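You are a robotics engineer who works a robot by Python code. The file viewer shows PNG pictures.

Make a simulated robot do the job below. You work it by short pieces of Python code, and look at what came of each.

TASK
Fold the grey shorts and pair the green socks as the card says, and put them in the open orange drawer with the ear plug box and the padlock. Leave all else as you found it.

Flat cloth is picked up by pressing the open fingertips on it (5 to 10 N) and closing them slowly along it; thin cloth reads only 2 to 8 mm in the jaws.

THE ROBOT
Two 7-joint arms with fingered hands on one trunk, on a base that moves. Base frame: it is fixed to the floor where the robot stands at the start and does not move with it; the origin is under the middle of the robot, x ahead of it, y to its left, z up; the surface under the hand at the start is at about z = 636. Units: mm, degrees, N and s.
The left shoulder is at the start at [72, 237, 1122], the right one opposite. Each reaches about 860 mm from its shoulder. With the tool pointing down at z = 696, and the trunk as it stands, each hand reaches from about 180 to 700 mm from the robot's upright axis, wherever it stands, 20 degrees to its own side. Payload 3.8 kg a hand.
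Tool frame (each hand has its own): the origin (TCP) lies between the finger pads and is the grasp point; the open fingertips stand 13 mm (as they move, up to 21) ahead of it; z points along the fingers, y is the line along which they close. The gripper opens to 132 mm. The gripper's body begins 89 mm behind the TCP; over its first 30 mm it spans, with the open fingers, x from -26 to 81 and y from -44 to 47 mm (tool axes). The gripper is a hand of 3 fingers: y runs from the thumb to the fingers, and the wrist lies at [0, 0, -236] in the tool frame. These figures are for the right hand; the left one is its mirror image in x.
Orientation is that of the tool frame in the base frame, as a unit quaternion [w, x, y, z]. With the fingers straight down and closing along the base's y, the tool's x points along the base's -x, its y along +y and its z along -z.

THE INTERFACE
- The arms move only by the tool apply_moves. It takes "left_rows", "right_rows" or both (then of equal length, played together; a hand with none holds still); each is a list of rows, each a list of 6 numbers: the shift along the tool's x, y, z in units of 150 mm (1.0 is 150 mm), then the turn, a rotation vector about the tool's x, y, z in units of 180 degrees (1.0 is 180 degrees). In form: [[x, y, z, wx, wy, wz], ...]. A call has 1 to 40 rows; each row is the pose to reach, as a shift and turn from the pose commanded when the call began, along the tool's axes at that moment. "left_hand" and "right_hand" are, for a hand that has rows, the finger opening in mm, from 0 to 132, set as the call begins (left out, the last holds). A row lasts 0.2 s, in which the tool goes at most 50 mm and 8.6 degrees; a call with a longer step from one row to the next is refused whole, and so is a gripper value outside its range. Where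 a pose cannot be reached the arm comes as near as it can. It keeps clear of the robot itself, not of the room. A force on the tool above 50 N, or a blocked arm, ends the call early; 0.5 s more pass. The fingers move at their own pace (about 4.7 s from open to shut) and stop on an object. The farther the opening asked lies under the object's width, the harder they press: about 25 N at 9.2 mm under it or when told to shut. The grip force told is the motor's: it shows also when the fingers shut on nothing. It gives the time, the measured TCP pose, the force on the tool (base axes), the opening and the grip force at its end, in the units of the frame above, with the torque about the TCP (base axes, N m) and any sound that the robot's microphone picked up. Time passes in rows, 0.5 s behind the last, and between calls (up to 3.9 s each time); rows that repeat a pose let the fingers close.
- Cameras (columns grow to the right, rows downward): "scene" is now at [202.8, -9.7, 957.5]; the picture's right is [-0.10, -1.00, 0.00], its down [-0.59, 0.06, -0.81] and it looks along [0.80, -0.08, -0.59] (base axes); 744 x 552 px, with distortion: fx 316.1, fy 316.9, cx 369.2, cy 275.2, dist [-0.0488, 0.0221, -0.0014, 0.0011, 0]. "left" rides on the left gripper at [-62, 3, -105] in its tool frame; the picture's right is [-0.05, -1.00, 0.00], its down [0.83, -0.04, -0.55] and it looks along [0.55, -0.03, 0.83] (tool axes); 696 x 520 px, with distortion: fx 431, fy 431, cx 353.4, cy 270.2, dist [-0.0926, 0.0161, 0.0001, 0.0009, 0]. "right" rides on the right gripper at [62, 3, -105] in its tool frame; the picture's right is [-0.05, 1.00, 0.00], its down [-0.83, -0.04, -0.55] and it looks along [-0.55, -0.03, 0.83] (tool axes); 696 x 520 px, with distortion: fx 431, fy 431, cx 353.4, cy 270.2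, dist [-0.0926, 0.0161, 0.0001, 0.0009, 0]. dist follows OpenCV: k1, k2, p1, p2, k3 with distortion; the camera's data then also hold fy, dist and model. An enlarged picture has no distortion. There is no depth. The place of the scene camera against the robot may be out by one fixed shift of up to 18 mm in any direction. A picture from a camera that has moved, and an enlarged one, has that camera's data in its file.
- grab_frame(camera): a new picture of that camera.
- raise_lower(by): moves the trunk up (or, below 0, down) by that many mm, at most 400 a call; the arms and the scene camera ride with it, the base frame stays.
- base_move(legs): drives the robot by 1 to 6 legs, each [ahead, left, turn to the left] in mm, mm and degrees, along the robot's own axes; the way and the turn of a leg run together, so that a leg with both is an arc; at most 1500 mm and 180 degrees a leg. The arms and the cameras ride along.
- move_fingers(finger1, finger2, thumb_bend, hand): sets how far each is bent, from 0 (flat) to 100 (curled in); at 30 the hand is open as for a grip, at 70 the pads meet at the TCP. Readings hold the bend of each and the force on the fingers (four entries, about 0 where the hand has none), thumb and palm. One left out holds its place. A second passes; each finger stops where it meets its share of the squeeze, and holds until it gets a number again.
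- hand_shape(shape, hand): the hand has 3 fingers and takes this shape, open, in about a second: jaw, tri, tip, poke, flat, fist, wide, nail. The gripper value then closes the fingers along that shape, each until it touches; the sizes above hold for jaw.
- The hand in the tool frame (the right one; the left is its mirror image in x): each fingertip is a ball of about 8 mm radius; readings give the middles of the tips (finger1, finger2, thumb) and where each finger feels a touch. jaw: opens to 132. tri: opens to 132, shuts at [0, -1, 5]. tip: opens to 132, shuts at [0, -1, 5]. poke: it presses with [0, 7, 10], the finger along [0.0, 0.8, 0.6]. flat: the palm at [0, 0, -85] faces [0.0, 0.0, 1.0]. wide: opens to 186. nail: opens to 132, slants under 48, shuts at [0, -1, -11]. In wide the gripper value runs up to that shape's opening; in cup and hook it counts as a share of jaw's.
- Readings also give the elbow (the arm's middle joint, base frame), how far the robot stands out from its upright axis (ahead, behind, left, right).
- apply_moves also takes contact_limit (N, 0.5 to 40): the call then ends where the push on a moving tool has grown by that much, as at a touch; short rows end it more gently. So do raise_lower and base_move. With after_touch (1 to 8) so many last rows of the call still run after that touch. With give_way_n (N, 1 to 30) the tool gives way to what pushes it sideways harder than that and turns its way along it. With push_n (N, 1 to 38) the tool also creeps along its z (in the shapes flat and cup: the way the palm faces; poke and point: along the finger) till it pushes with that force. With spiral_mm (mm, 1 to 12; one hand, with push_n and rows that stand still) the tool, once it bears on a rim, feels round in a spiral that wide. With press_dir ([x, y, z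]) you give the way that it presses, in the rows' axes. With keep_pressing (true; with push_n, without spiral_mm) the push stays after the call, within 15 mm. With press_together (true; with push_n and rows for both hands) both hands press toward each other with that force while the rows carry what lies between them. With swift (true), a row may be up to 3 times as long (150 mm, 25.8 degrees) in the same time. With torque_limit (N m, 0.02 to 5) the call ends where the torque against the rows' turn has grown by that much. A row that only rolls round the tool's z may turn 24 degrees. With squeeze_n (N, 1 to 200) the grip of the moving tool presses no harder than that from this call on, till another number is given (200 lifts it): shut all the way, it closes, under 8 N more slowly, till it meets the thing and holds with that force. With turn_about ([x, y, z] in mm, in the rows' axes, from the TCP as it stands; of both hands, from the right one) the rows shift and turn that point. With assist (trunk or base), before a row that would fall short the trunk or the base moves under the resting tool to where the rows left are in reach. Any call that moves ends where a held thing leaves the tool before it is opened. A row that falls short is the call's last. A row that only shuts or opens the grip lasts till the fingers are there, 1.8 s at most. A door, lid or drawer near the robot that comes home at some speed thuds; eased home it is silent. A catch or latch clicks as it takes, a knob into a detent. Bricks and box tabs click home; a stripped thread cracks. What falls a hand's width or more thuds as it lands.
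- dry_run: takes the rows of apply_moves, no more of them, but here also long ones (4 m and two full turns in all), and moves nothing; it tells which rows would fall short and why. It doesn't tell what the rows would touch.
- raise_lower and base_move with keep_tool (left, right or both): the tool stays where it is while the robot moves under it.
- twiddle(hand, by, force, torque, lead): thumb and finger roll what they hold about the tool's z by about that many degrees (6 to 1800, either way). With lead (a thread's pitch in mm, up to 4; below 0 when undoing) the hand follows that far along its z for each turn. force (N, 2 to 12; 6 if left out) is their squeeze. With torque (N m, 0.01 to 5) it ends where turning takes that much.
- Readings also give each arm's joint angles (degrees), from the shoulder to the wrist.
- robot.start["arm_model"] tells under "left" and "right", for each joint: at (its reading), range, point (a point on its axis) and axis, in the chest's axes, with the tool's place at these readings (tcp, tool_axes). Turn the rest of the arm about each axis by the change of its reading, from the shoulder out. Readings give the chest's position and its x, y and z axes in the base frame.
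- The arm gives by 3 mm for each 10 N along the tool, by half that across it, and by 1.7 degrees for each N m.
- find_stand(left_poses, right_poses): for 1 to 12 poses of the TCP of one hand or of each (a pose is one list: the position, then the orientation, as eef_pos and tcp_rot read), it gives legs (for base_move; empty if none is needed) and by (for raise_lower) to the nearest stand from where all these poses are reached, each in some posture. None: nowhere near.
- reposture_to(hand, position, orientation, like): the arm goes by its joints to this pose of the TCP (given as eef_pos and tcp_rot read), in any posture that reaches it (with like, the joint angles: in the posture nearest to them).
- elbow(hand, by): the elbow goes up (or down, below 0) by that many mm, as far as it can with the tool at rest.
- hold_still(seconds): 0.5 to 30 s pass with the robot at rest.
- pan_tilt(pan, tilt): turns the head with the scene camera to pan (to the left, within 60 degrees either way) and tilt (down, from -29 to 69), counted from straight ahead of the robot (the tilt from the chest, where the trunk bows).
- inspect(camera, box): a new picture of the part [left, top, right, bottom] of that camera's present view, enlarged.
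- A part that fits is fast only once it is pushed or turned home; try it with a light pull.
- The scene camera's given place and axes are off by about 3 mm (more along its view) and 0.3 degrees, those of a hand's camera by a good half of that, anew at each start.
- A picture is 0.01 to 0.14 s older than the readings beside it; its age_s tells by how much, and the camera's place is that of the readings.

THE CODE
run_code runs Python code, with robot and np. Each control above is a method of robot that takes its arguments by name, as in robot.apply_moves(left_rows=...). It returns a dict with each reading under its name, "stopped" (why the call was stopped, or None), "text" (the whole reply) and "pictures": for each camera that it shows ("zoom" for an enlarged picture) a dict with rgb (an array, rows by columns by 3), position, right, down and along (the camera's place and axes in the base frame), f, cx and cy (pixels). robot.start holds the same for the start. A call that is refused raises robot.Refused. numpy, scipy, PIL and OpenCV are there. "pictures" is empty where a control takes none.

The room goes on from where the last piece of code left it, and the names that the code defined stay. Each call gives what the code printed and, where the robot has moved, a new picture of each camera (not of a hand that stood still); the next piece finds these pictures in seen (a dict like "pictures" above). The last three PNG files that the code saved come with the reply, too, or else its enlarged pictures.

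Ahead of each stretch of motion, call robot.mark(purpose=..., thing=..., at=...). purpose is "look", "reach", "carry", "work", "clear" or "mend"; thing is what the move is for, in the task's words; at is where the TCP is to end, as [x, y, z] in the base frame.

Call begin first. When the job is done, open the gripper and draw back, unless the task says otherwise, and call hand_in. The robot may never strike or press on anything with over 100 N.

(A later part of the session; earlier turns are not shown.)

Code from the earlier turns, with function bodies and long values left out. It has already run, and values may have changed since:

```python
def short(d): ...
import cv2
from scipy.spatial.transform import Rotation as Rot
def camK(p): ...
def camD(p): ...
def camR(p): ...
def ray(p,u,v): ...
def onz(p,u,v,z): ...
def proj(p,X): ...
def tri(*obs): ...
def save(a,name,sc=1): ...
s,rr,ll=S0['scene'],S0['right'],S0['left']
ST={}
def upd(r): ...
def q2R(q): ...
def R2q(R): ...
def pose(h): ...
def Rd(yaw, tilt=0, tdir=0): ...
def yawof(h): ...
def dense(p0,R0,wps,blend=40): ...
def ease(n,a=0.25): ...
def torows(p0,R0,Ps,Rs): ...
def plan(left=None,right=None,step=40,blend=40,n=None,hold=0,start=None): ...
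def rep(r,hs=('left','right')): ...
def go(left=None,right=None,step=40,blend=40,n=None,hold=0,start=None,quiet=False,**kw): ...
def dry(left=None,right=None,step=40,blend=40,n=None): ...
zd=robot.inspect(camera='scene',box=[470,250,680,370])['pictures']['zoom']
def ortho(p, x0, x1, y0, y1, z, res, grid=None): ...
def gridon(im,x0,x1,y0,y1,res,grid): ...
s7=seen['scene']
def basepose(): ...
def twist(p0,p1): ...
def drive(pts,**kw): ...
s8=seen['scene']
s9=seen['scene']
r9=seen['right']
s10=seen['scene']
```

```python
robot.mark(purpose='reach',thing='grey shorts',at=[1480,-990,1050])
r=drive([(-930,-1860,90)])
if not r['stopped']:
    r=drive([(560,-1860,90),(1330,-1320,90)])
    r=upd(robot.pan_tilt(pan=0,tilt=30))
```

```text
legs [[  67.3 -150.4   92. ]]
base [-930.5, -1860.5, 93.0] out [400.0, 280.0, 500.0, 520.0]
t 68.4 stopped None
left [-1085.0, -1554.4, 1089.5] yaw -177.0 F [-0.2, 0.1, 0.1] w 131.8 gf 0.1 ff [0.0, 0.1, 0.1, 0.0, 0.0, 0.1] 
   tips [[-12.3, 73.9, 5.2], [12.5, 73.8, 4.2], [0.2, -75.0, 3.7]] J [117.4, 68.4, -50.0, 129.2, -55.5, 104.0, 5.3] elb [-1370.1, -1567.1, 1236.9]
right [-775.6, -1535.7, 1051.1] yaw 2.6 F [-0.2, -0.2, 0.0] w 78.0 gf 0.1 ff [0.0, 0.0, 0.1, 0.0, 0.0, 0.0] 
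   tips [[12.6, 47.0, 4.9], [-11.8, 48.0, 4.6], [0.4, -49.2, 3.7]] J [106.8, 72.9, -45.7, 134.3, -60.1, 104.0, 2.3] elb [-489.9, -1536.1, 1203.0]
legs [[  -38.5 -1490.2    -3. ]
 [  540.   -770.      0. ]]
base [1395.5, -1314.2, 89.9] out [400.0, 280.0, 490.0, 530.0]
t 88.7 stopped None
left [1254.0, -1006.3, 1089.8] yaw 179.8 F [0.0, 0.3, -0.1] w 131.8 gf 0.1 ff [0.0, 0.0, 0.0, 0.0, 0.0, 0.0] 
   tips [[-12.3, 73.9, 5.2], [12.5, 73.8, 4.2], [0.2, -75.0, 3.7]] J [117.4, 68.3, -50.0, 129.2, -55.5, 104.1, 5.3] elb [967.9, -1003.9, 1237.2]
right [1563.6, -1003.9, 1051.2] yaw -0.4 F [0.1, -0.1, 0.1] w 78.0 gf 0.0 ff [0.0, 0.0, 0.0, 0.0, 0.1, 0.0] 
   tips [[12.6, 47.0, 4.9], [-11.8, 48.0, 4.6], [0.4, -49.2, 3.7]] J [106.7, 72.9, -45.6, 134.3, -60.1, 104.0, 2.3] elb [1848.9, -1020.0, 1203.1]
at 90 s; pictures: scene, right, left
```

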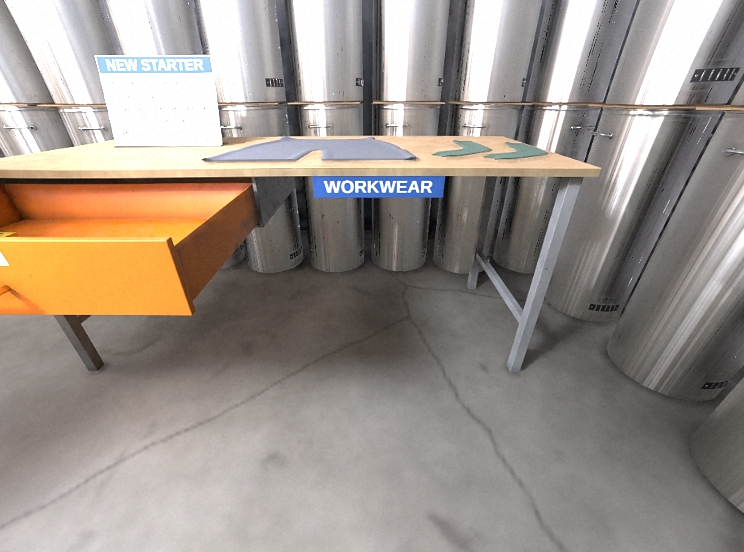

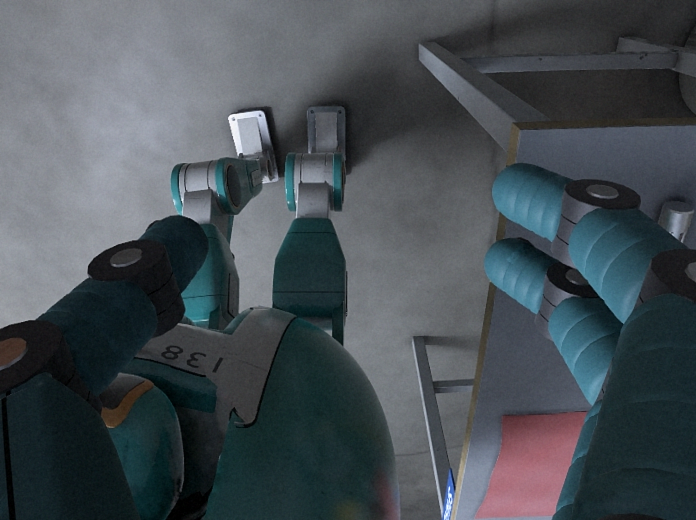

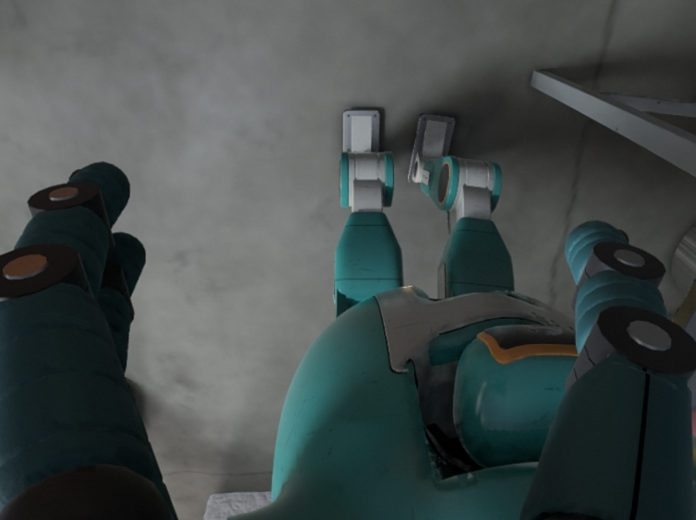

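```python
s11=seen['scene']; r11=seen['right']; l11=seen['left']
print(s11['position'])
za=robot.inspect(camera='scene',box=[190,110,430,190])['pictures']['zoom']
zb=robot.inspect(camera='scene',box=[420,115,570,185])['pictures']['zoom']
zcard=robot.inspect(camera='scene',box=[85,45,235,155])['pictures']['zoom']
print('drawer front far top',tri((s11,172,238),(s7,295,200)),onz(s11,172,238,760))
print('table corner',onz(s11,601,168,802),tri((s11,601,168),(s7,100,177)))
print('2nd table corner',tri((r11,513,123),(s10,292,174)))
print('leg',onz(s11,513,372,0),'drum',onz(s11,608,345,0),onz(s11,690,440,0))
```

```text
[ 1392.8 -1108.9   972. ]
drawer front far top (array([1076.21, -650.75,  772.89]), [3.7, 3.7]) [1054.1  -613.21  760.  ]
table corner [2026.47 -233.07  802.  ] (array([2005.45, -262.02,  804.54]), [3.0, 3.0])
2nd table corner (array([ 1697.65, -1048.84,   796.5 ]), [5.0, 5.0])
leg [1977.61 -209.57    0.  ] drum [2473.17  -57.93    0.  ] [2442.69 -506.66    0.  ]
at 90 s; pictures: 059_zoom.png, 060_zoom.png, 061_zoom.png
```

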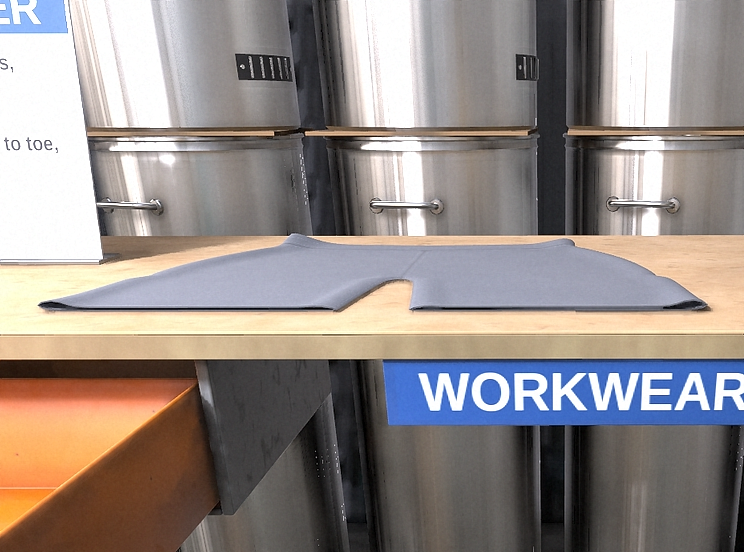

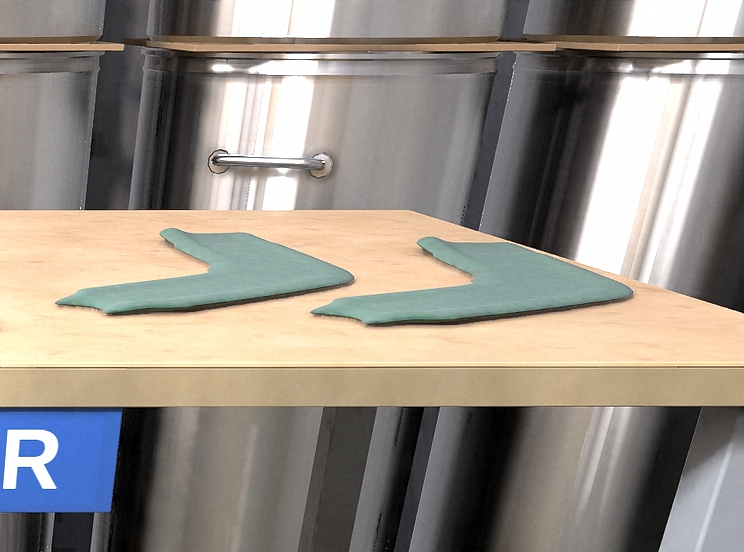

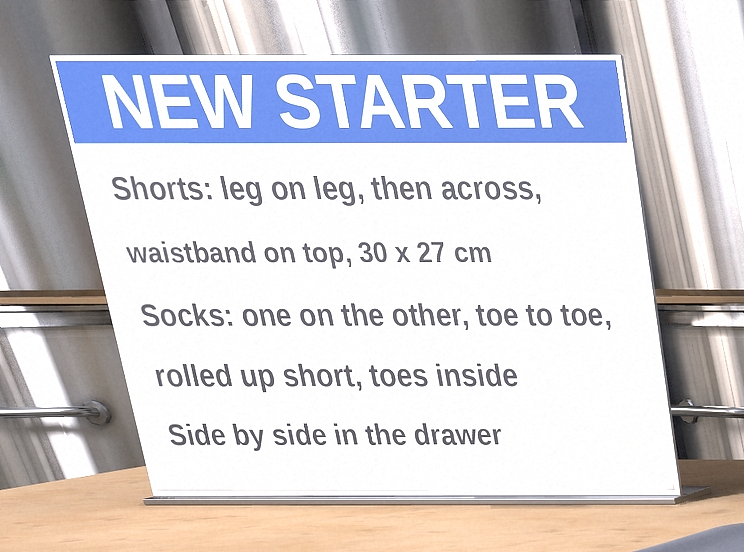

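```python
for n,a,b in [('hemL',(38,305),(668,390)),('inL',(337,307),(541,280)),('inR',(412,307),(513,258)),('hemR',(709,305),(455,197)),('crotch',(400,280),(247,242))]:
    print(n,tri((za,*a),(zd,*b)))
print('waistR',tri((za,572,241),(s,238,102)),onz(za,572,245,806),'waistL',onz(za,287,243,806))
print('sock1 toe',tri((zb,55,303),(zd,381,184)),'sock2 toe',tri((zb,310,313),(zd,404,167)))
print('sock1 cuff',tri((zb,160,234),(zd,57,148)),'sock2 cuff',tri((zb,417,242),(zd,115,136)))
save(ortho(s11,800,2100,-300,550,806,1.5,100),'a.png')
save(np.maximum(ortho(za,800,2100,-300,550,806,1.5,100),ortho(zb,800,2100,-300,550,806,1.5,100)),'b.png')
```

```text
hemL (array([ 906.65, -156.48,  811.51]), [1.4, 1.4])
inL (array([1187.44, -160.1 ,  807.15]), [1.8, 1.8])
inR (array([1257.67, -156.48,  807.33]), [1.0, 1.0])
hemR (array([1537.55, -159.6 ,  810.35]), [0.2, 0.2])
crotch (array([1220.71,   28.72,  805.99]), [0.9, 0.9])
waistR (array([1416.15,  314.61,  813.18]), [0.1, 0.1]) [1416.47  332.26  806.  ] waistL [1016.16  355.7   806.  ]
sock1 toe (array([1583.16, -101.11,  811.74]), [0.2, 0.2]) sock2 toe (array([1730.37, -138.42,  812.35]), [0.6, 0.6])
sock1 cuff (array([1730.56,  249.58,  809.94]), [0.6, 0.6]) sock2 cuff (array([1920.99,  194.21,  809.46]), [0.6, 0.6])
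at 90 s; pictures: a.png, b.png
```

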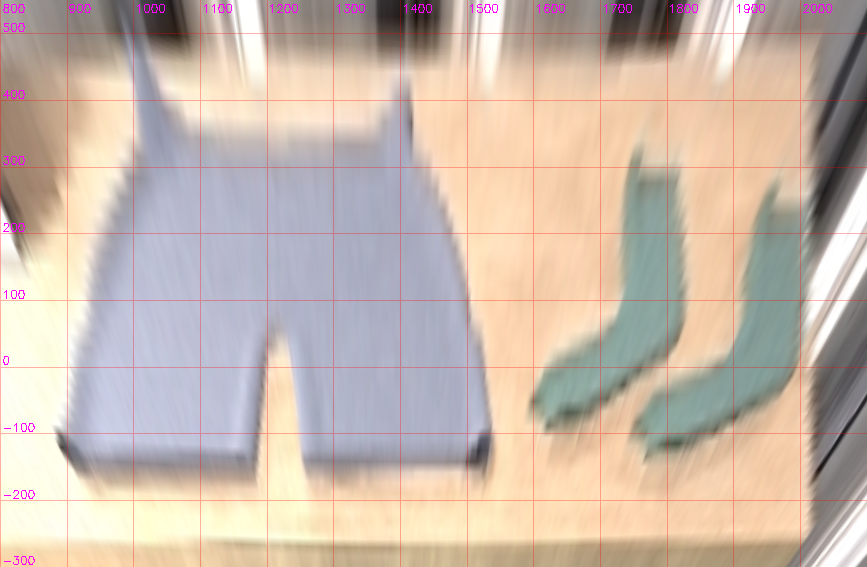

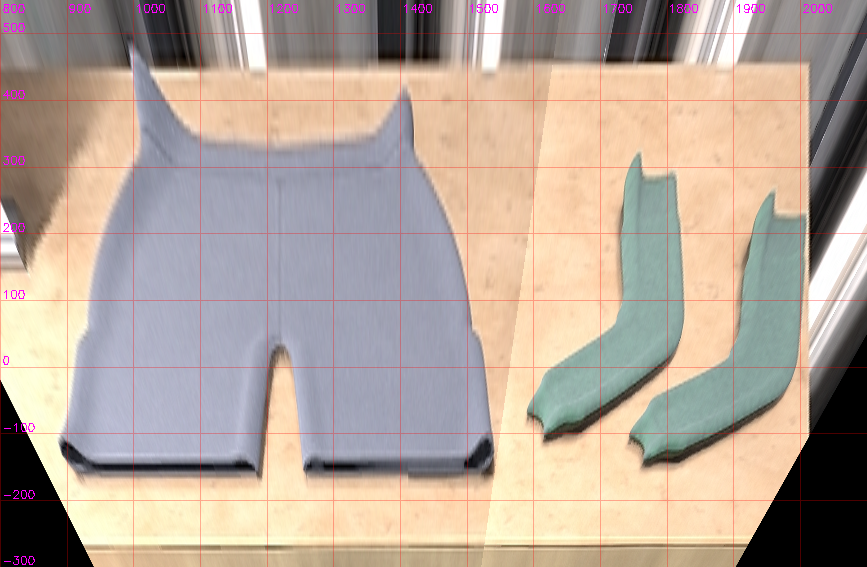

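```python
def tobase(X,b=None):
    b=basepose() if b is None else b; a=np.radians(b[2]); d=np.array(X[:2])-b[:2]
    return np.array([np.cos(a)*d[0]+np.sin(a)*d[1],-np.sin(a)*d[0]+np.cos(a)*d[1],X[2]])
zr=robot.inspect(camera='right',box=[80,80,480,520])['pictures']['zoom']
zl=robot.inspect(camera='left',box=[230,80,630,520])['pictures']['zoom']
for n,a,b in [('R knee',(313,175),(478,175)),('L knee',(203,178),(367,170)),('R thigh top',(310,220),(477,222)),('R toe',(327,107),(438,116)),('head lens',(140,400),(520,375))]:
    X,e=tri((r11,*a),(l11,*b)); print(n,tobase(X),e)
```

```text
R knee [106.19 -90.43 471.  ] [2.6, 2.6]
L knee [101.18 106.01 450.3 ] [7.2, 7.2]
R thigh top [ 49.89 -84.59 534.91] [6.9, 6.9]
R toe [110.16 -93.21  35.12] [10.2, 10.2]
head lens [126.24   0.26 957.35] [5.9, 5.9]
at 90 s; pictures: 062_zoom.png, 063_zoom.png
```

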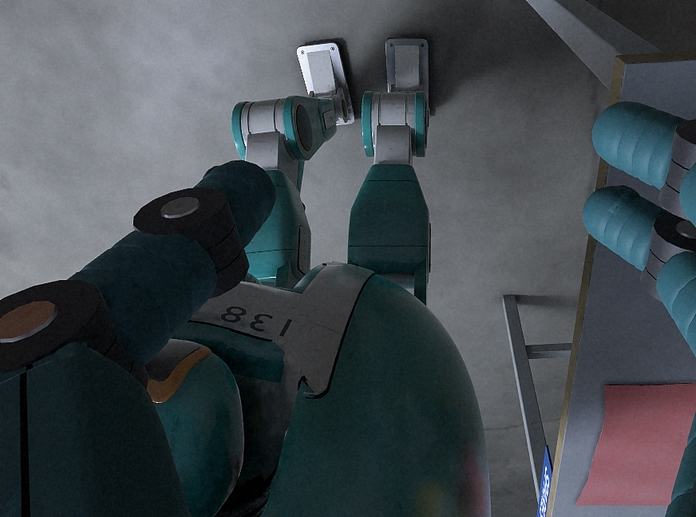

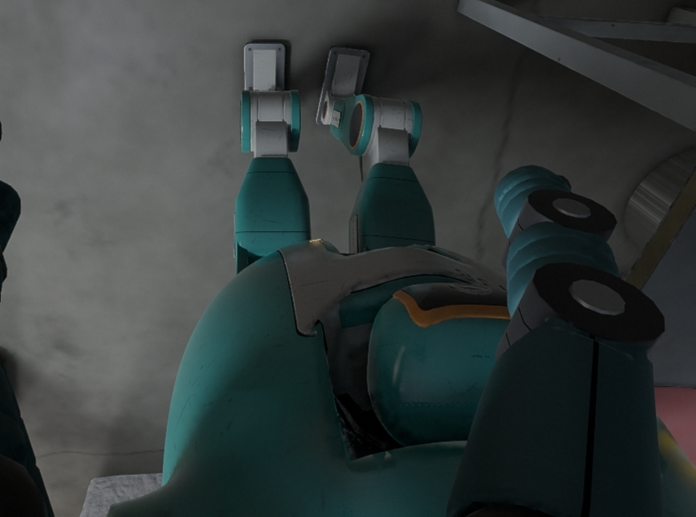

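```python
def hyp(stand,p,R):
    b=basepose(); d=Rot.from_euler('z',b[2]-stand[2],degrees=True)
    return d.apply(np.array(p,float)-[stand[0],stand[1],0])+[b[0],b[1],0], d*R
def drytest(seq,hands=('left','right')):
    # seq: list of (stand,(pL,RL),(pR,RR))
    kw={}
    for i,h in enumerate(('left','right')):
        if h not in hands: continue
        p0,R0=pose(h); L=[hyp(s[0],*s[1+i]) for s in seq]
        kw[h+'_rows']=torows(p0,R0,[l[0] for l in L],[l[1] for l in L])
    t=robot.dry_run(**kw)['text']; print('\n'.join(l for l in t.split('\n') if 'fingertips' not in l)); print('--')
A=(1255,-430,138)
drytest([(A,([920,-115,900],Rd(180)),([990,255,900],Rd(-15))),(A,([920,-115,815],Rd(180)),([990,255,815],Rd(-15))),(A,([1010,-115,1000],Rd(180)),([1040,255,940],Rd(-10))),(A,([1060,-115,1020],Rd(180)),([1100,255,980],Rd(-5)))])
for B in [(1720,-430,138),(1680,-430,130),(1640,-420,125)]:
    print(B)
    drytest([(B,([1390,-115,1000],Rd(180)),([1400,255,950],Rd(5,20,160))),(B,([1470,-115,920],Rd(180,15,180)),([1435,255,890],Rd(10,25,165))),(B,([1525,-115,830],Rd(180,25,180)),([1452,255,830],Rd(15,25,170)))])
```

```text
every row is in reach
--
(1720, -430, 138)
every row is in reach
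--
(1680, -430, 130)
every row is in reach
--
(1640, -420, 125)
every row is in reach
--
at 90 s; pictures: scene
```

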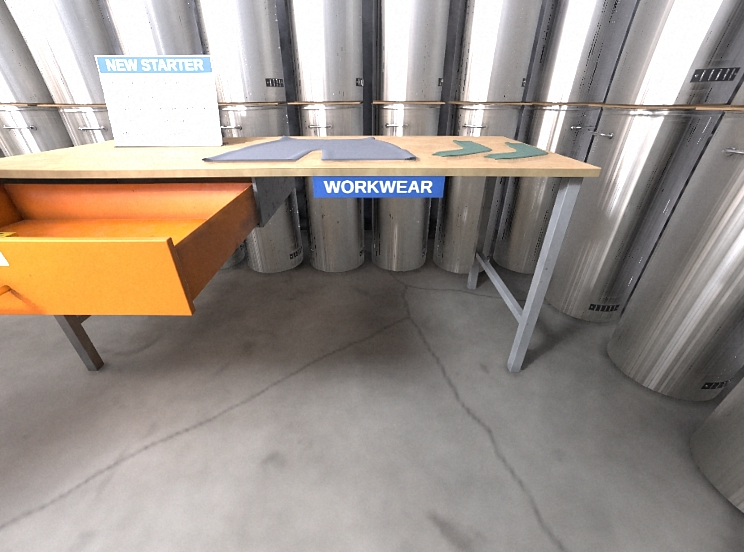

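```python
for A in [(1280,-450,138),(1270,-440,142),(1290,-460,145)]:
  for fy,fx in [(255,990),(290,1005)]:
    print(A,fy)
    drytest([(A,([920,-125,900],Rd(180)),([fx,fy,900],Rd(-15))),(A,([920,-125,812],Rd(180)),([fx,fy,812],Rd(-15))),(A,([1060,-125,1020],Rd(180)),([1100,fy,980],Rd(-5)))])
for B in [(1660,-440,142),(1700,-440,142),(1620,-440,142)]:
    print(B)
    drytest([(B,([1410,-125,1000],Rd(180)),([1390,290,950],Rd(5,10,160))),(B,([1470,-125,920],Rd(180,0,180)),([1420,290,890],Rd(10,20,165))),(B,([1530,-125,830],Rd(180,0,180)),([1437,290,830],Rd(15,20,170)))])
```

```text
(1280, -450, 138) 255
right hand would fall short: row 2 (row 2: the arm is stretched; short by 61.0 mm and 0.0 degrees; another posture of the arm reaches the last pose; with assist the robot looks for a place from which the rows are in reach)
--
(1280, -450, 138) 290
right hand would fall short: row 1, 2, 3 (row 1: the arm is stretched; short by 23.0 mm and 3.0 degrees; another posture of the arm reaches the last pose; with assist the robot looks for a place from which the rows are in reach)
--
(1270, -440, 142) 255
every row is in reach
--
(1270, -440, 142) 290
every row is in reach
--
(1290, -460, 145) 255
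every row is in reach
--
(1290, -460, 145) 290
right hand would fall short: row 1, 2, 3 (row 1: the arm is stretched; short by 12.0 mm and 2.0 degrees; another posture of the arm reaches the last pose; with assist the robot looks for a place from which the rows are in reach)
--
(1660, -440, 142)
every row is in reach
--
(1700, -440, 142)
every row is in reach
--
(1620, -440, 142)
every row is in reach
--
at 90 s; pictures: scene
```

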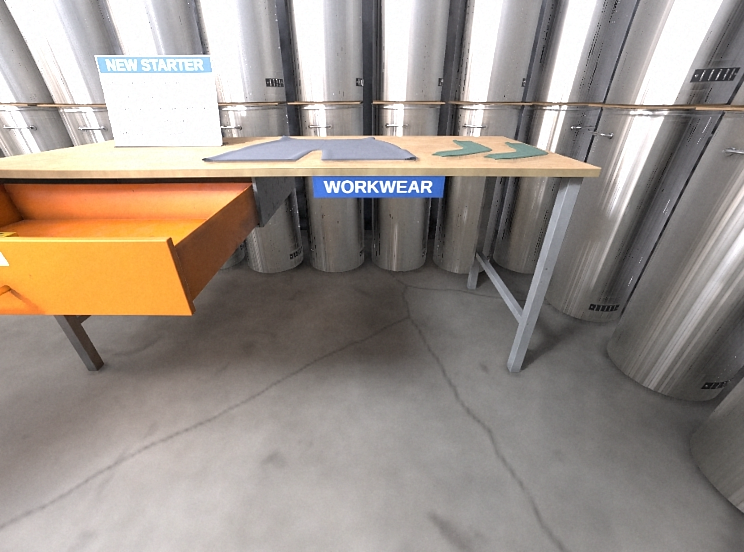

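```python
robot.mark(purpose='reach',thing='grey shorts',at=[990,270,900])
r=drive([(1380,-820,90),(1320,-520,143)])
r=upd(robot.pan_tilt(pan=-25,tilt=22))
```

```text
legs [[494.3  15.7   0.1]
 [306.  -83.1  53. ]]
base [1324.4, -520.0, 142.2] out [400.0, 280.0, 500.0, 530.0]
t 95.4 stopped None
left [992.1, -442.0, 1089.6] yaw -127.9 F [-0.1, 0.0, -0.4] w 131.8 gf 0.0 ff [0.0, 0.0, 0.0, 0.0, 0.1, 0.0] 
   tips [[-12.3, 73.9, 5.2], [12.5, 73.8, 4.2], [0.2, -75.0, 3.7]] J [117.4, 68.3, -50.0, 129.2, -55.5, 104.0, 5.3] elb [814.9, -665.9, 1236.8]
right [1180.2, -196.1, 1050.9] yaw 51.8 F [0.1, 0.0, -0.1] w 78.0 gf 0.0 ff [0.0, 0.0, 0.0, 0.0, 0.0, 0.0] 
   tips [[12.6, 47.0, 4.9], [-11.8, 48.0, 4.6], [0.4, -49.2, 3.7]] J [106.7, 72.9, -45.7, 134.4, -60.1, 104.0, 2.3] elb [1368.0, 19.0, 1203.0]
at 97 s; pictures: scene, right, left
```

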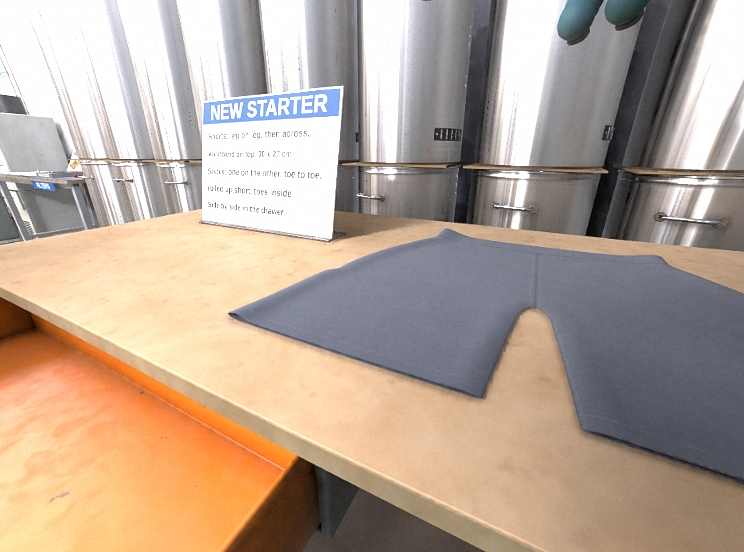

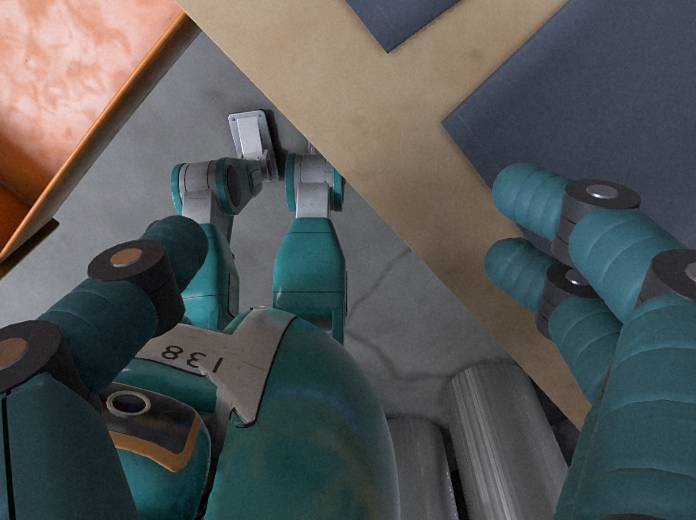

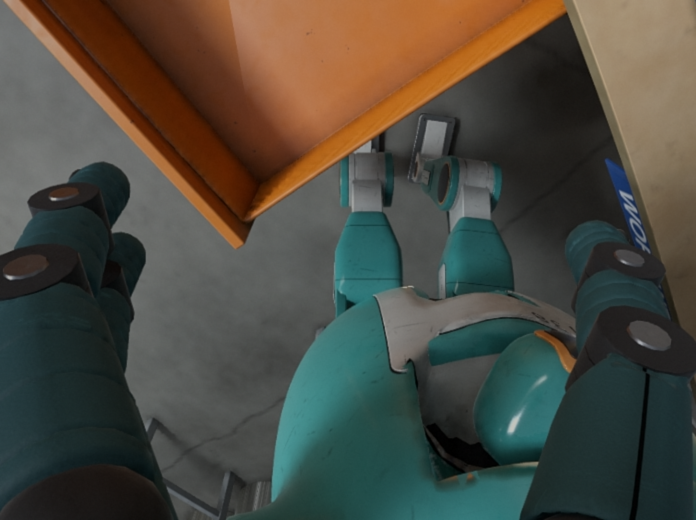

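```python
s12=seen['scene']; r12=seen['right']; l12=seen['left']
save(np.hstack([ortho(r12,900,1700,-800,0,803,1.4,100),ortho(l12,900,1700,-800,0,770,1.4,100)]),'a.png')
save(ortho(s12,800,1600,-320,480,808,1,50),'b.png')
print('hem inner L',tri((r12,388,52),(s12,484,398)),'inner R',tri((r12,442,122),(s12,582,430)))
print('waistL',tri((s12,445,229),(za,291,234)),'waistR',tri((s12,660,256),(za,570,239)),'hemL',tri((s12,228,314),(za,38,305)))
print('drawer front end',tri((l12,236,249),(s11,172,238)),onz(l12,236,249,773),'side wall top',onz(l12,245,219,750),onz(l12,560,5,750))
```

```text
hem inner L (array([1183.49, -160.67,  813.4 ]), [2.8, 2.8]) inner R (array([1249.45, -161.02,  812.79]), [0.8, 0.8])
waistL (array([1030.99,  323.96,  820.92]), [0.4, 0.4]) waistR (array([1413.76,  330.51,  814.14]), [0.3, 0.3]) hemL (array([ 904.13, -154.05,  810.45]), [0.9, 0.9])
drawer front end (array([1075.2 , -654.49,  776.7 ]), [5.9, 5.9]) [1071.53 -660.16  773.  ] side wall top [1054.98 -637.31  750.  ] [1054.59 -253.21  750.  ]
at 97 s; pictures: a.png, b.png
```

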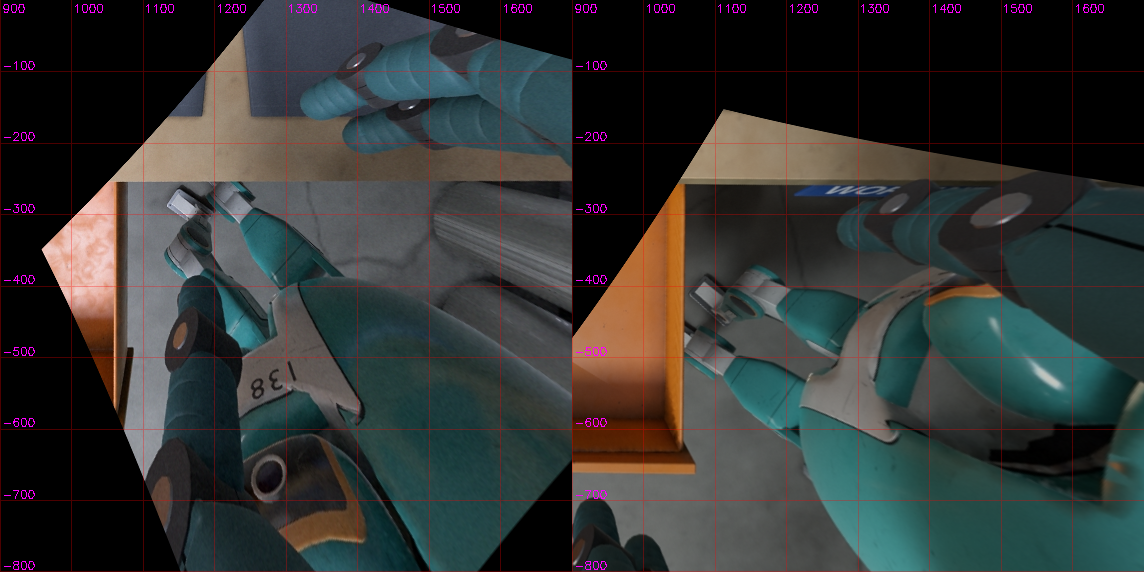

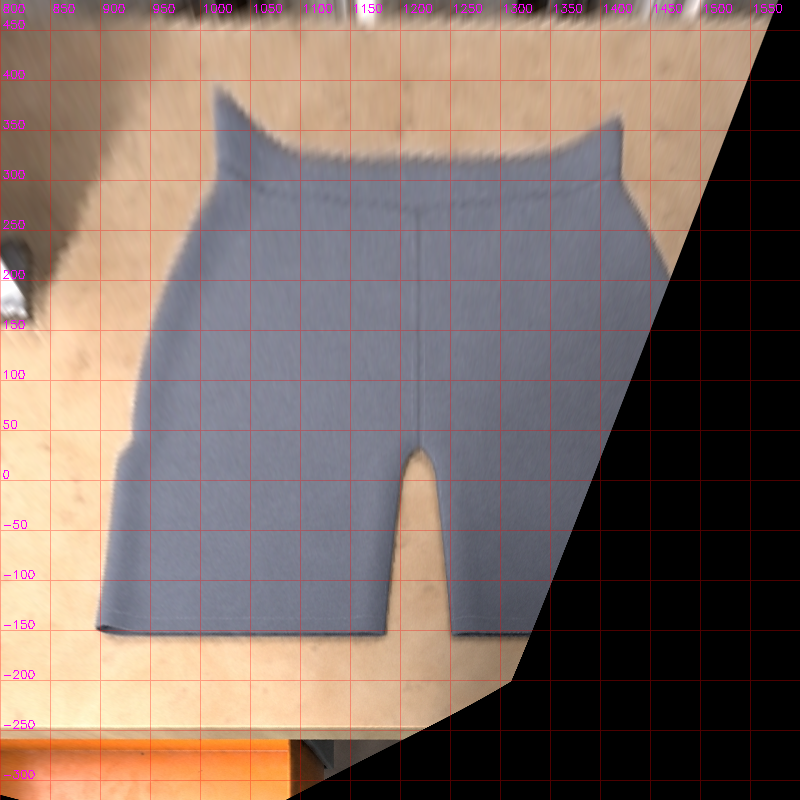

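```python
r=drive([(1258,-434,143)])
L=[([930,-140,920],Rd(185)),([912,-125,870],Rd(178))]
Rr=[([1040,230,930],Rd(5)),([1022,292,875],Rd(-5))]
dry(left=L+[([912,-125,812],)],right=Rr+[([1022,292,812],)])
```

```text
legs [[104.8 -27.9   0.8]]
base [1258.3, -434.7, 142.8] out [400.0, 280.0, 490.0, 530.0]
t 98.2 stopped None
left [922.5, -358.1, 1089.3] yaw -127.1 F [0.0, 0.2, -0.3] w 131.8 gf 0.0 ff [0.0, 0.1, 0.1, 0.1, 0.0, 0.1] 
   tips [[-12.3, 73.9, 5.2], [12.5, 73.8, 4.2], [0.2, -75.0, 3.7]] J [117.4, 68.3, -50.0, 129.2, -55.5, 104.0, 5.3] elb [749.1, -585.0, 1237.1]
right [1107.3, -109.6, 1050.8] yaw 52.6 F [0.0, 0.0, -0.1] w 78.0 gf 0.0 ff [0.1, 0.0, 0.1, 0.0, 0.0, 0.0] 
   tips [[12.6, 47.0, 4.9], [-11.8, 48.0, 4.6], [0.4, -49.2, 3.7]] J [106.7, 72.9, -45.7, 134.4, -60.1, 104.0, 2.3] elb [1291.9, 107.9, 1202.0]
every row is in reach
left fingertips at the last pose, as now bent (base frame): [[839.0, -111.0, 807.0], [838.0, -135.0, 807.0], [987.0, -128.0, 808.0]]
right fingertips at the last pose, as now bent (base frame): [[1070.0, 300.0, 807.0], [1069.0, 276.0, 807.0], [974.0, 296.0, 808.0]]
at 98 s; pictures: scene, right, left
```

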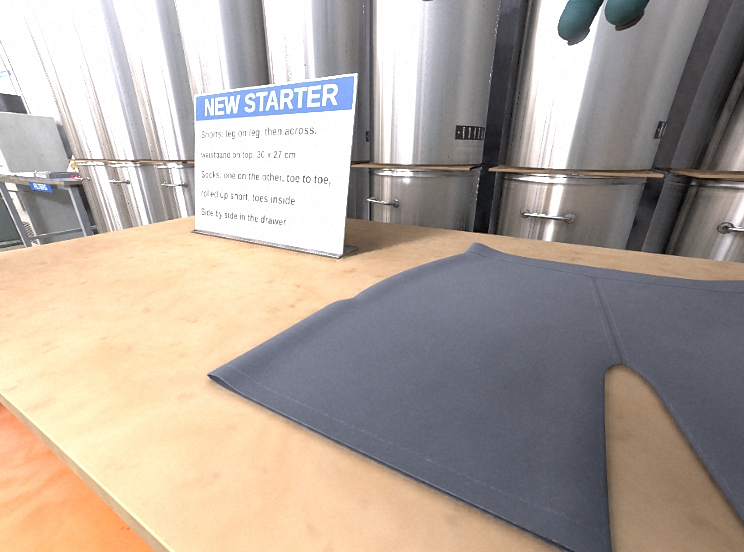

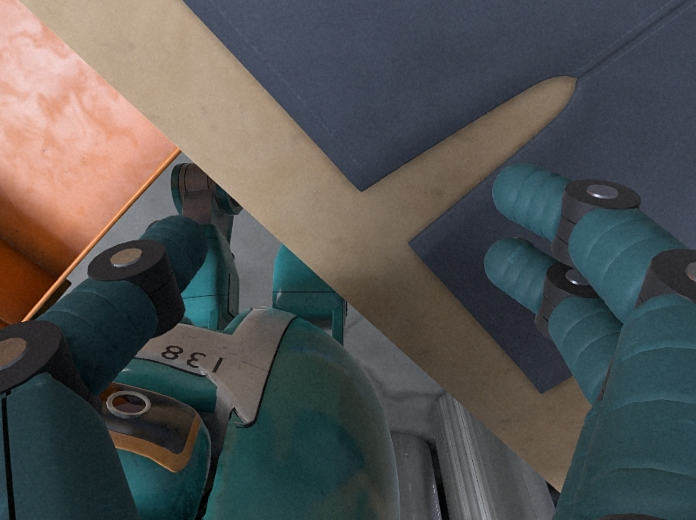

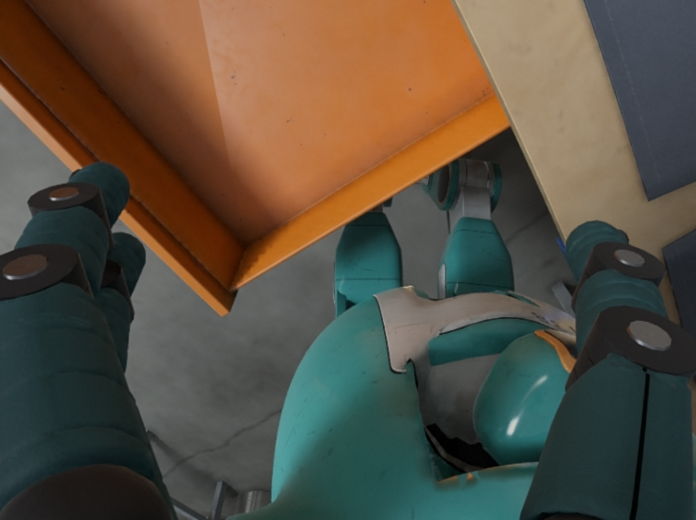

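```python
s13=seen['scene']; r13=seen['right']; l13=seen['left']
print('hemR',onz(r13,542,393,808),'inR',onz(r13,410,242,808),'inL',onz(r13,362,190,808),'crotch',onz(r13,577,78,808))
robot.mark(purpose='reach',thing='grey shorts',at=[1022,292,875])
r=go(left=L,right=Rr,step=42,left_hand=56,right_hand=56,hold=2)
```

```text
hemR [1531.98 -161.55  808.  ] inR [1249.47 -159.49  808.  ] inL [1180.29 -160.19  808.  ] crotch [1215.32   27.75  808.  ]
t 101.7 stopped None
left [912.0, -125.9, 869.7] yaw 177.9 F [-0.1, 0.0, 0.5] w 55.4 gf 0.1 ff [0.1, 0.0, 0.0, 0.0, 0.0, 0.0] 
   tips [[-11.8, 35.2, 4.5], [12.1, 34.9, 4.9], [-0.4, -36.6, 4.2]] J [104.5, 30.2, -73.3, 91.5, -93.5, 89.5, -61.8] elb [787.0, -397.1, 1111.0]
right [1022.3, 291.4, 875.3] yaw -4.9 F [0.2, -0.1, 0.2] w 56.2 gf 0.0 ff [0.0, 0.1, 0.0, 0.1, 0.1, 0.1] 
   tips [[12.2, 35.7, 4.6], [-12.3, 35.4, 5.2], [0.4, -36.8, 3.8]] J [89.5, 63.0, -58.5, 49.1, -95.4, 91.2, -26.9] elb [1260.1, 109.9, 1108.9]
  > left joints allow a turn about the tool's z of: [110.0, -230.0]
  > right joints allow a turn about the tool's z of: [200.0, -140.0]
at 102 s; pictures: scene, right, left
```

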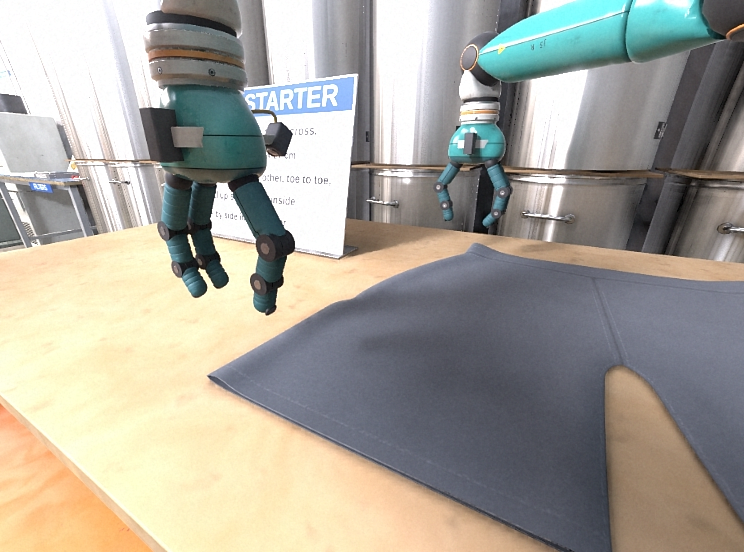

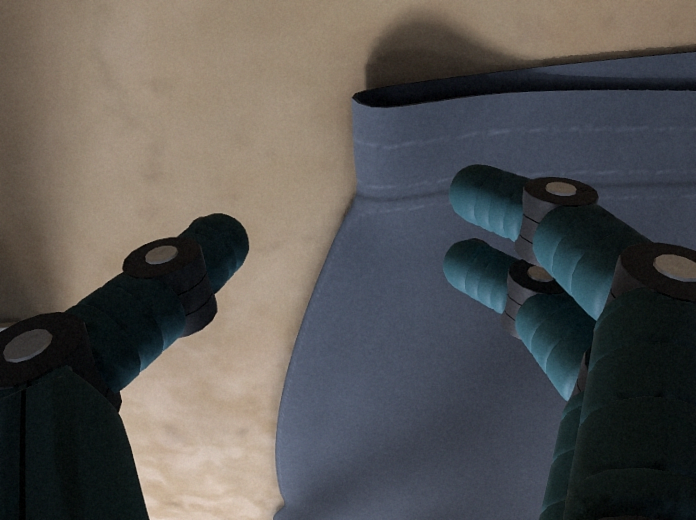

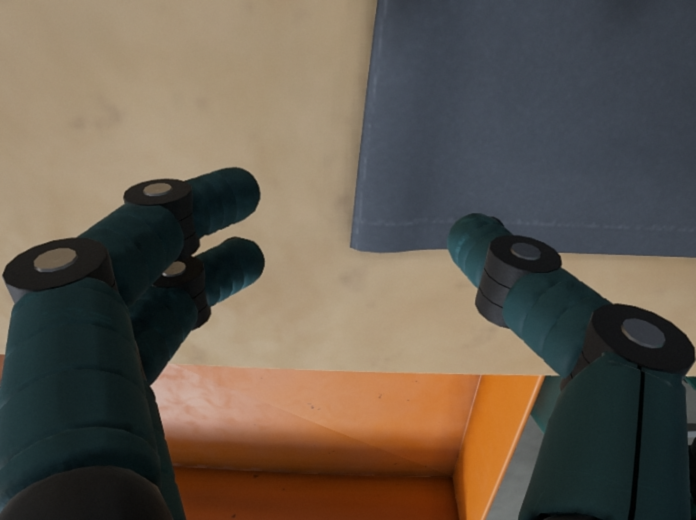

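```python
s14=seen['scene']; r14=seen['right']; l14=seen['left']
print('waist corner',tri((r14,353,97),(s14,473,243)),tri((r14,353,97),(za,288,236)),'band lower',onz(r14,356,195,815),'seam',onz(r14,290,360,808))
print('hem corner',tri((l14,350,248),(s14,208,376)),onz(l14,350,248,812),onz(l14,362,130,810))
def mk(im,x0,y1,res,pts,col=(255,255,0)):
    im=np.ascontiguousarray(im)
    for p in pts: cv2.circle(im,(int((p[0]-x0)/res),int((y1-p[1])/res)),4,col,-1)
    return im
save(np.hstack([ortho(r14,930,1130,190,390,815,0.4,20),ortho(l14,820,1020,-220,-20,810,0.4,20)]),'a.png')
```

```text
waist corner (array([1027.33,  320.57,  822.54]), [0.5, 0.5]) (array([1027.33,  319.92,  818.92]), [0.6, 0.6]) band lower [1022.45  279.83  815.  ] seam [971.76 182.69 808.  ]
hem corner (array([ 911.16, -157.34,  817.48]), [0.1, 0.1]) [ 911.22 -160.49  812.  ] [ 915.26 -109.23  810.  ]
at 102 s; pictures: a.png
```

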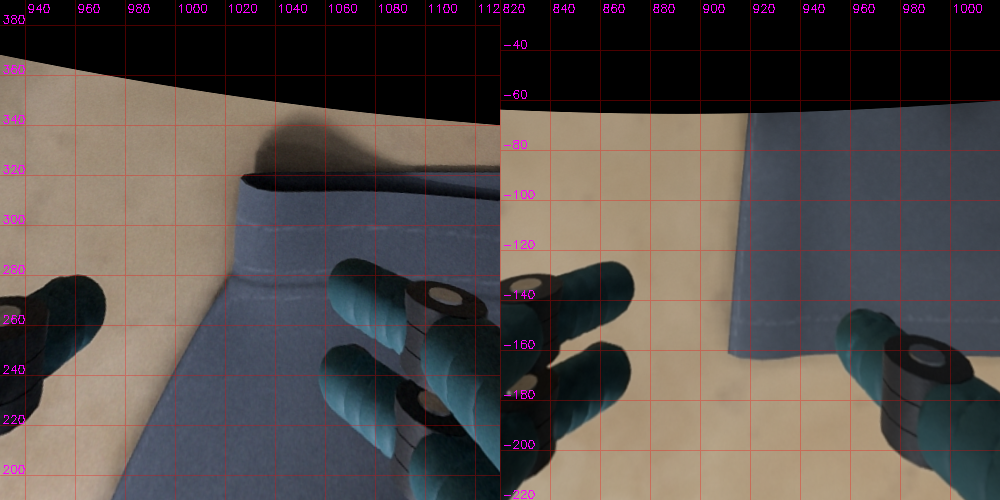

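```python
robot.mark(purpose='reach',thing='grey shorts',at=[1034,296,818])
r=go(left=[([922,-128,850],Rd(177)),([923,-128,827],Rd(176))],right=[([1033,296,852],Rd(-4)),([1034,296,828],Rd(-4))],step=20,blend=10,quiet=True)
Z=[[0]*6]
r=upd(robot.apply_moves(left_rows=Z*5,right_rows=Z*5,push_n=6)); rep(r)
```

```text
t 104.4 stopped None
left [923.8, -128.5, 814.3] yaw 176.2 F [-0.2, 0.2, 0.3] w 55.4 gf 0.1 ff [0.0, 0.0, 0.0, 0.0, 0.0, 0.0] 
   tips [[-11.8, 35.2, 4.5], [12.1, 34.9, 4.9], [-0.4, -36.6, 4.2]] J [100.1, 27.8, -77.0, 91.1, -98.2, 85.3, -62.1] elb [793.0, -395.2, 1079.9]
right [1034.5, 296.6, 819.3] yaw -3.9 F [0.2, 0.4, 5.5] w 56.2 gf 0.0 ff [0.0, 0.0, 0.1, 0.1, 0.0, 0.1] 
   tips [[12.2, 35.7, 4.6], [-11.6, 35.0, 4.4], [0.4, -36.8, 3.8]] J [84.2, 61.6, -58.9, 47.5, -95.6, 85.4, -29.6] elb [1264.1, 109.1, 1083.0]
  > left joints allow a turn about the tool's z of: [110.0, -240.0]
  > right joints allow a turn about the tool's z of: [200.0, -140.0]
at 104 s; pictures: scene, right, left
```

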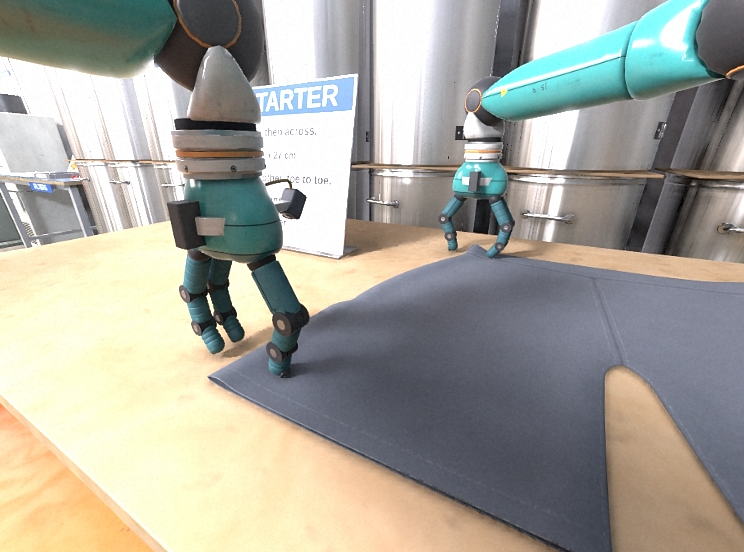

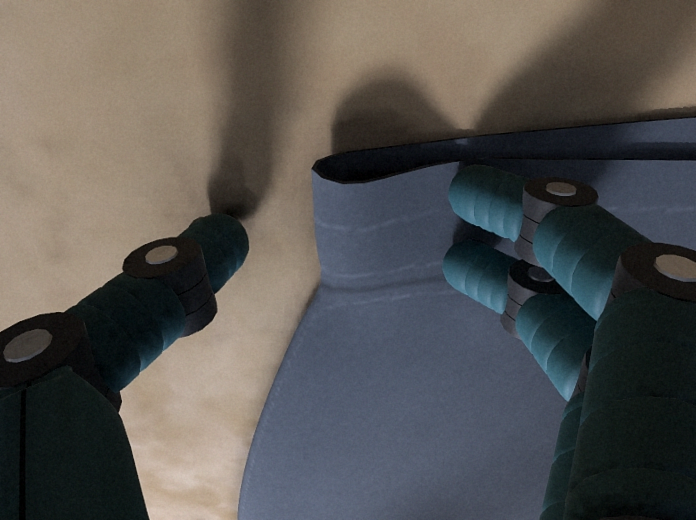

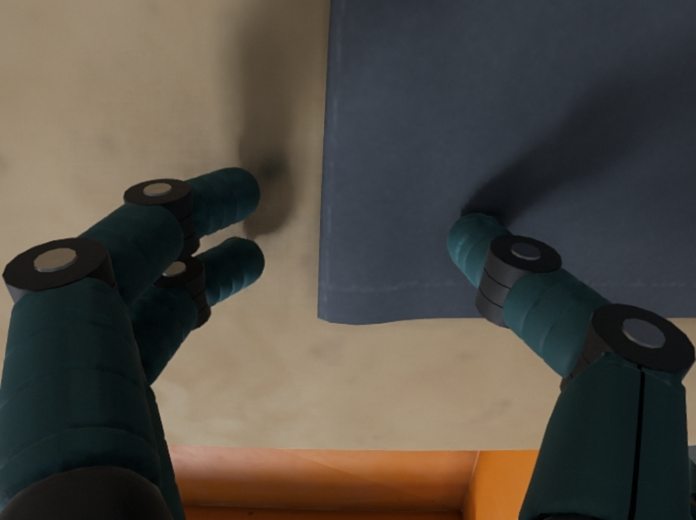

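```python
r=upd(robot.apply_moves(left_rows=Z*3,push_n=6)); rep(r)
def shiftrows(h,vec,n,hold=0):
    p0,R0=pose(h); v=np.array(vec,float)
    return torows(p0,R0,[p0+v*min(1,(i+1)/n) for i in range(n+hold)],[R0]*(n+hold))
if ST['left_force'][2]>3.5:
    robot.mark(purpose='work',thing='grey shorts',at=[1050,296,819])
    r=upd(robot.apply_moves(left_rows=shiftrows('left',[16,0,0],10,3),right_rows=shiftrows('right',[16,0,0],10,3),left_hand=0,right_hand=0,push_n=6,squeeze_n=200)); rep(r)
```

```text
t 105.4 stopped None
left [924.1, -127.9, 812.7] yaw 176.2 F [-0.3, -1.0, 6.2] w 55.4 gf 0.0 ff [0.0, 0.0, 0.1, 0.0, 0.0, 0.0] 
   tips [[-11.8, 35.2, 4.5], [12.1, 34.9, 4.9], [-0.4, -36.6, 4.2]] J [99.8, 27.8, -76.9, 90.8, -98.2, 85.0, -62.5] elb [792.9, -394.9, 1078.0]
right [1034.2, 296.5, 819.6] yaw -3.8 F [-0.5, 0.8, 5.7] w 56.2 gf 0.1 ff [0.0, 0.0, 0.0, 0.0, 0.1, 0.0] 
   tips [[12.2, 35.7, 4.6], [-11.6, 35.6, 5.3], [0.4, -36.8, 3.8]] J [84.2, 61.6, -59.0, 47.5, -95.7, 85.4, -29.6] elb [1263.9, 107.9, 1083.1]
  > left joints allow a turn about the tool's z of: [110.0, -240.0]
t 108.5 stopped None
left [939.8, -127.4, 813.0] yaw 176.2 F [0.1, 1.1, 5.5] w 1.0 gf 25.3 ff [0.0, 0.1, 0.1, 0.0, 0.1, 0.0] 
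   tips [[-12.4, 1.4, 4.3], [12.4, 2.0, 5.1], [0.0, -12.2, 2.5]] J [100.2, 26.4, -77.2, 92.0, -98.8, 85.3, -59.8] elb [797.9, -388.9, 1078.0]
right [1050.9, 296.5, 821.0] yaw -4.0 F [1.3, -1.4, 6.3] w 0.0 gf 24.7 ff [0.1, 0.0, 0.0, 0.0, 0.0, 0.0] 
   tips [[12.7, 12.6, 5.6], [-12.6, 10.0, 5.5], [0.8, -7.2, 6.5]] J [82.2, 64.9, -58.3, 52.1, -94.7, 85.1, -28.5] elb [1284.0, 112.8, 1084.9]
  > left joints allow a turn about the tool's z of: [110.0, -240.0]
  > right joints allow a turn about the tool's z of: [200.0, -140.0]
at 109 s; pictures: scene, right, left
```

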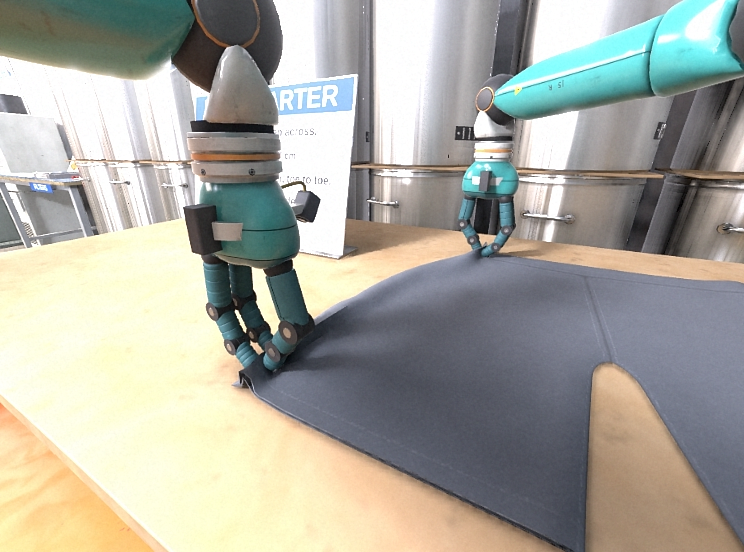

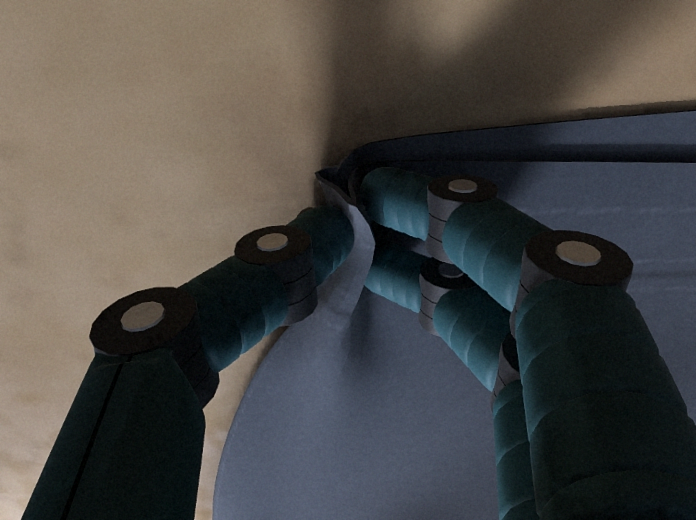

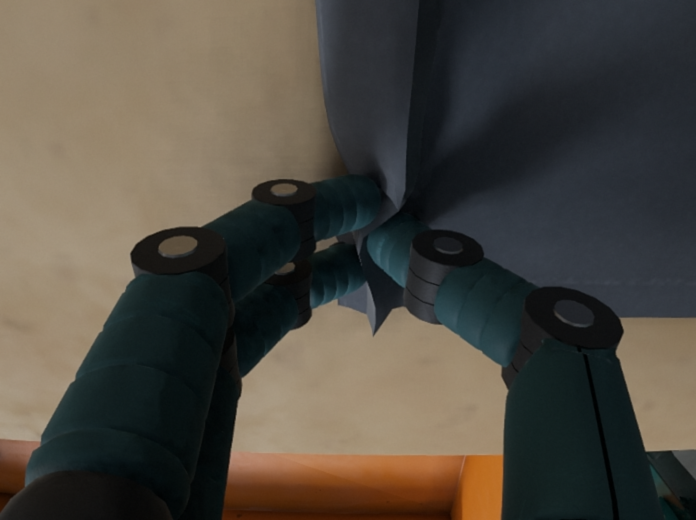

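```python
robot.mark(purpose='work',thing='grey shorts',at=[1100,292,928])
L=[([950,-127,870],Rd(177)),([1025,-122,1000],Rd(180))]
Rr=[([1057,296,855],Rd(-4)),([1100,292,925],Rd(0,10,150))]
dry(left=L,right=Rr)
r=go(left=L,right=Rr,step=24,blend=30)
```

```text
every row is in reach
left fingertips at the last pose, as now bent (base frame): [[1024.0, -111.0, 993.0], [1023.0, -135.0, 992.0], [1037.0, -123.0, 994.0]]
right fingertips at the last pose, as now bent (base frame): [[1110.0, 304.0, 915.0], [1108.0, 280.0, 913.0], [1093.0, 292.0, 917.0]]
t 111.5 stopped None
left [1024.6, -122.1, 997.3] yaw 179.9 F [0.1, 0.8, -0.9] w 0.8 gf 25.0 ff [0.0, 0.0, 0.1, 0.0, 0.1, 0.1] 
   tips [[-12.4, 1.4, 4.3], [11.5, 1.6, 4.1], [0.0, -12.2, 2.5]] J [118.2, 21.7, -64.3, 93.8, -81.8, 99.3, -44.1] elb [832.8, -347.1, 1181.1]
right [1099.0, 291.5, 921.2] yaw 0.1 F [0.5, -0.6, -0.7] w 0.0 gf 25.3 ff [0.0, 0.0, 0.0, 0.0, 0.0, 0.0] 
   tips [[12.1, 6.7, 5.1], [-12.0, 9.0, 5.1], [0.0, -3.8, 3.9]] J [77.3, 86.0, -50.9, 78.1, -87.9, 82.3, -25.0] elb [1390.0, 116.1, 1141.0]
  > left joints allow a turn about the tool's z of: [120.0, -220.0]
  > right joints allow a turn about the tool's z of: [190.0, -140.0]
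at 112 s; pictures: scene, right, left
```

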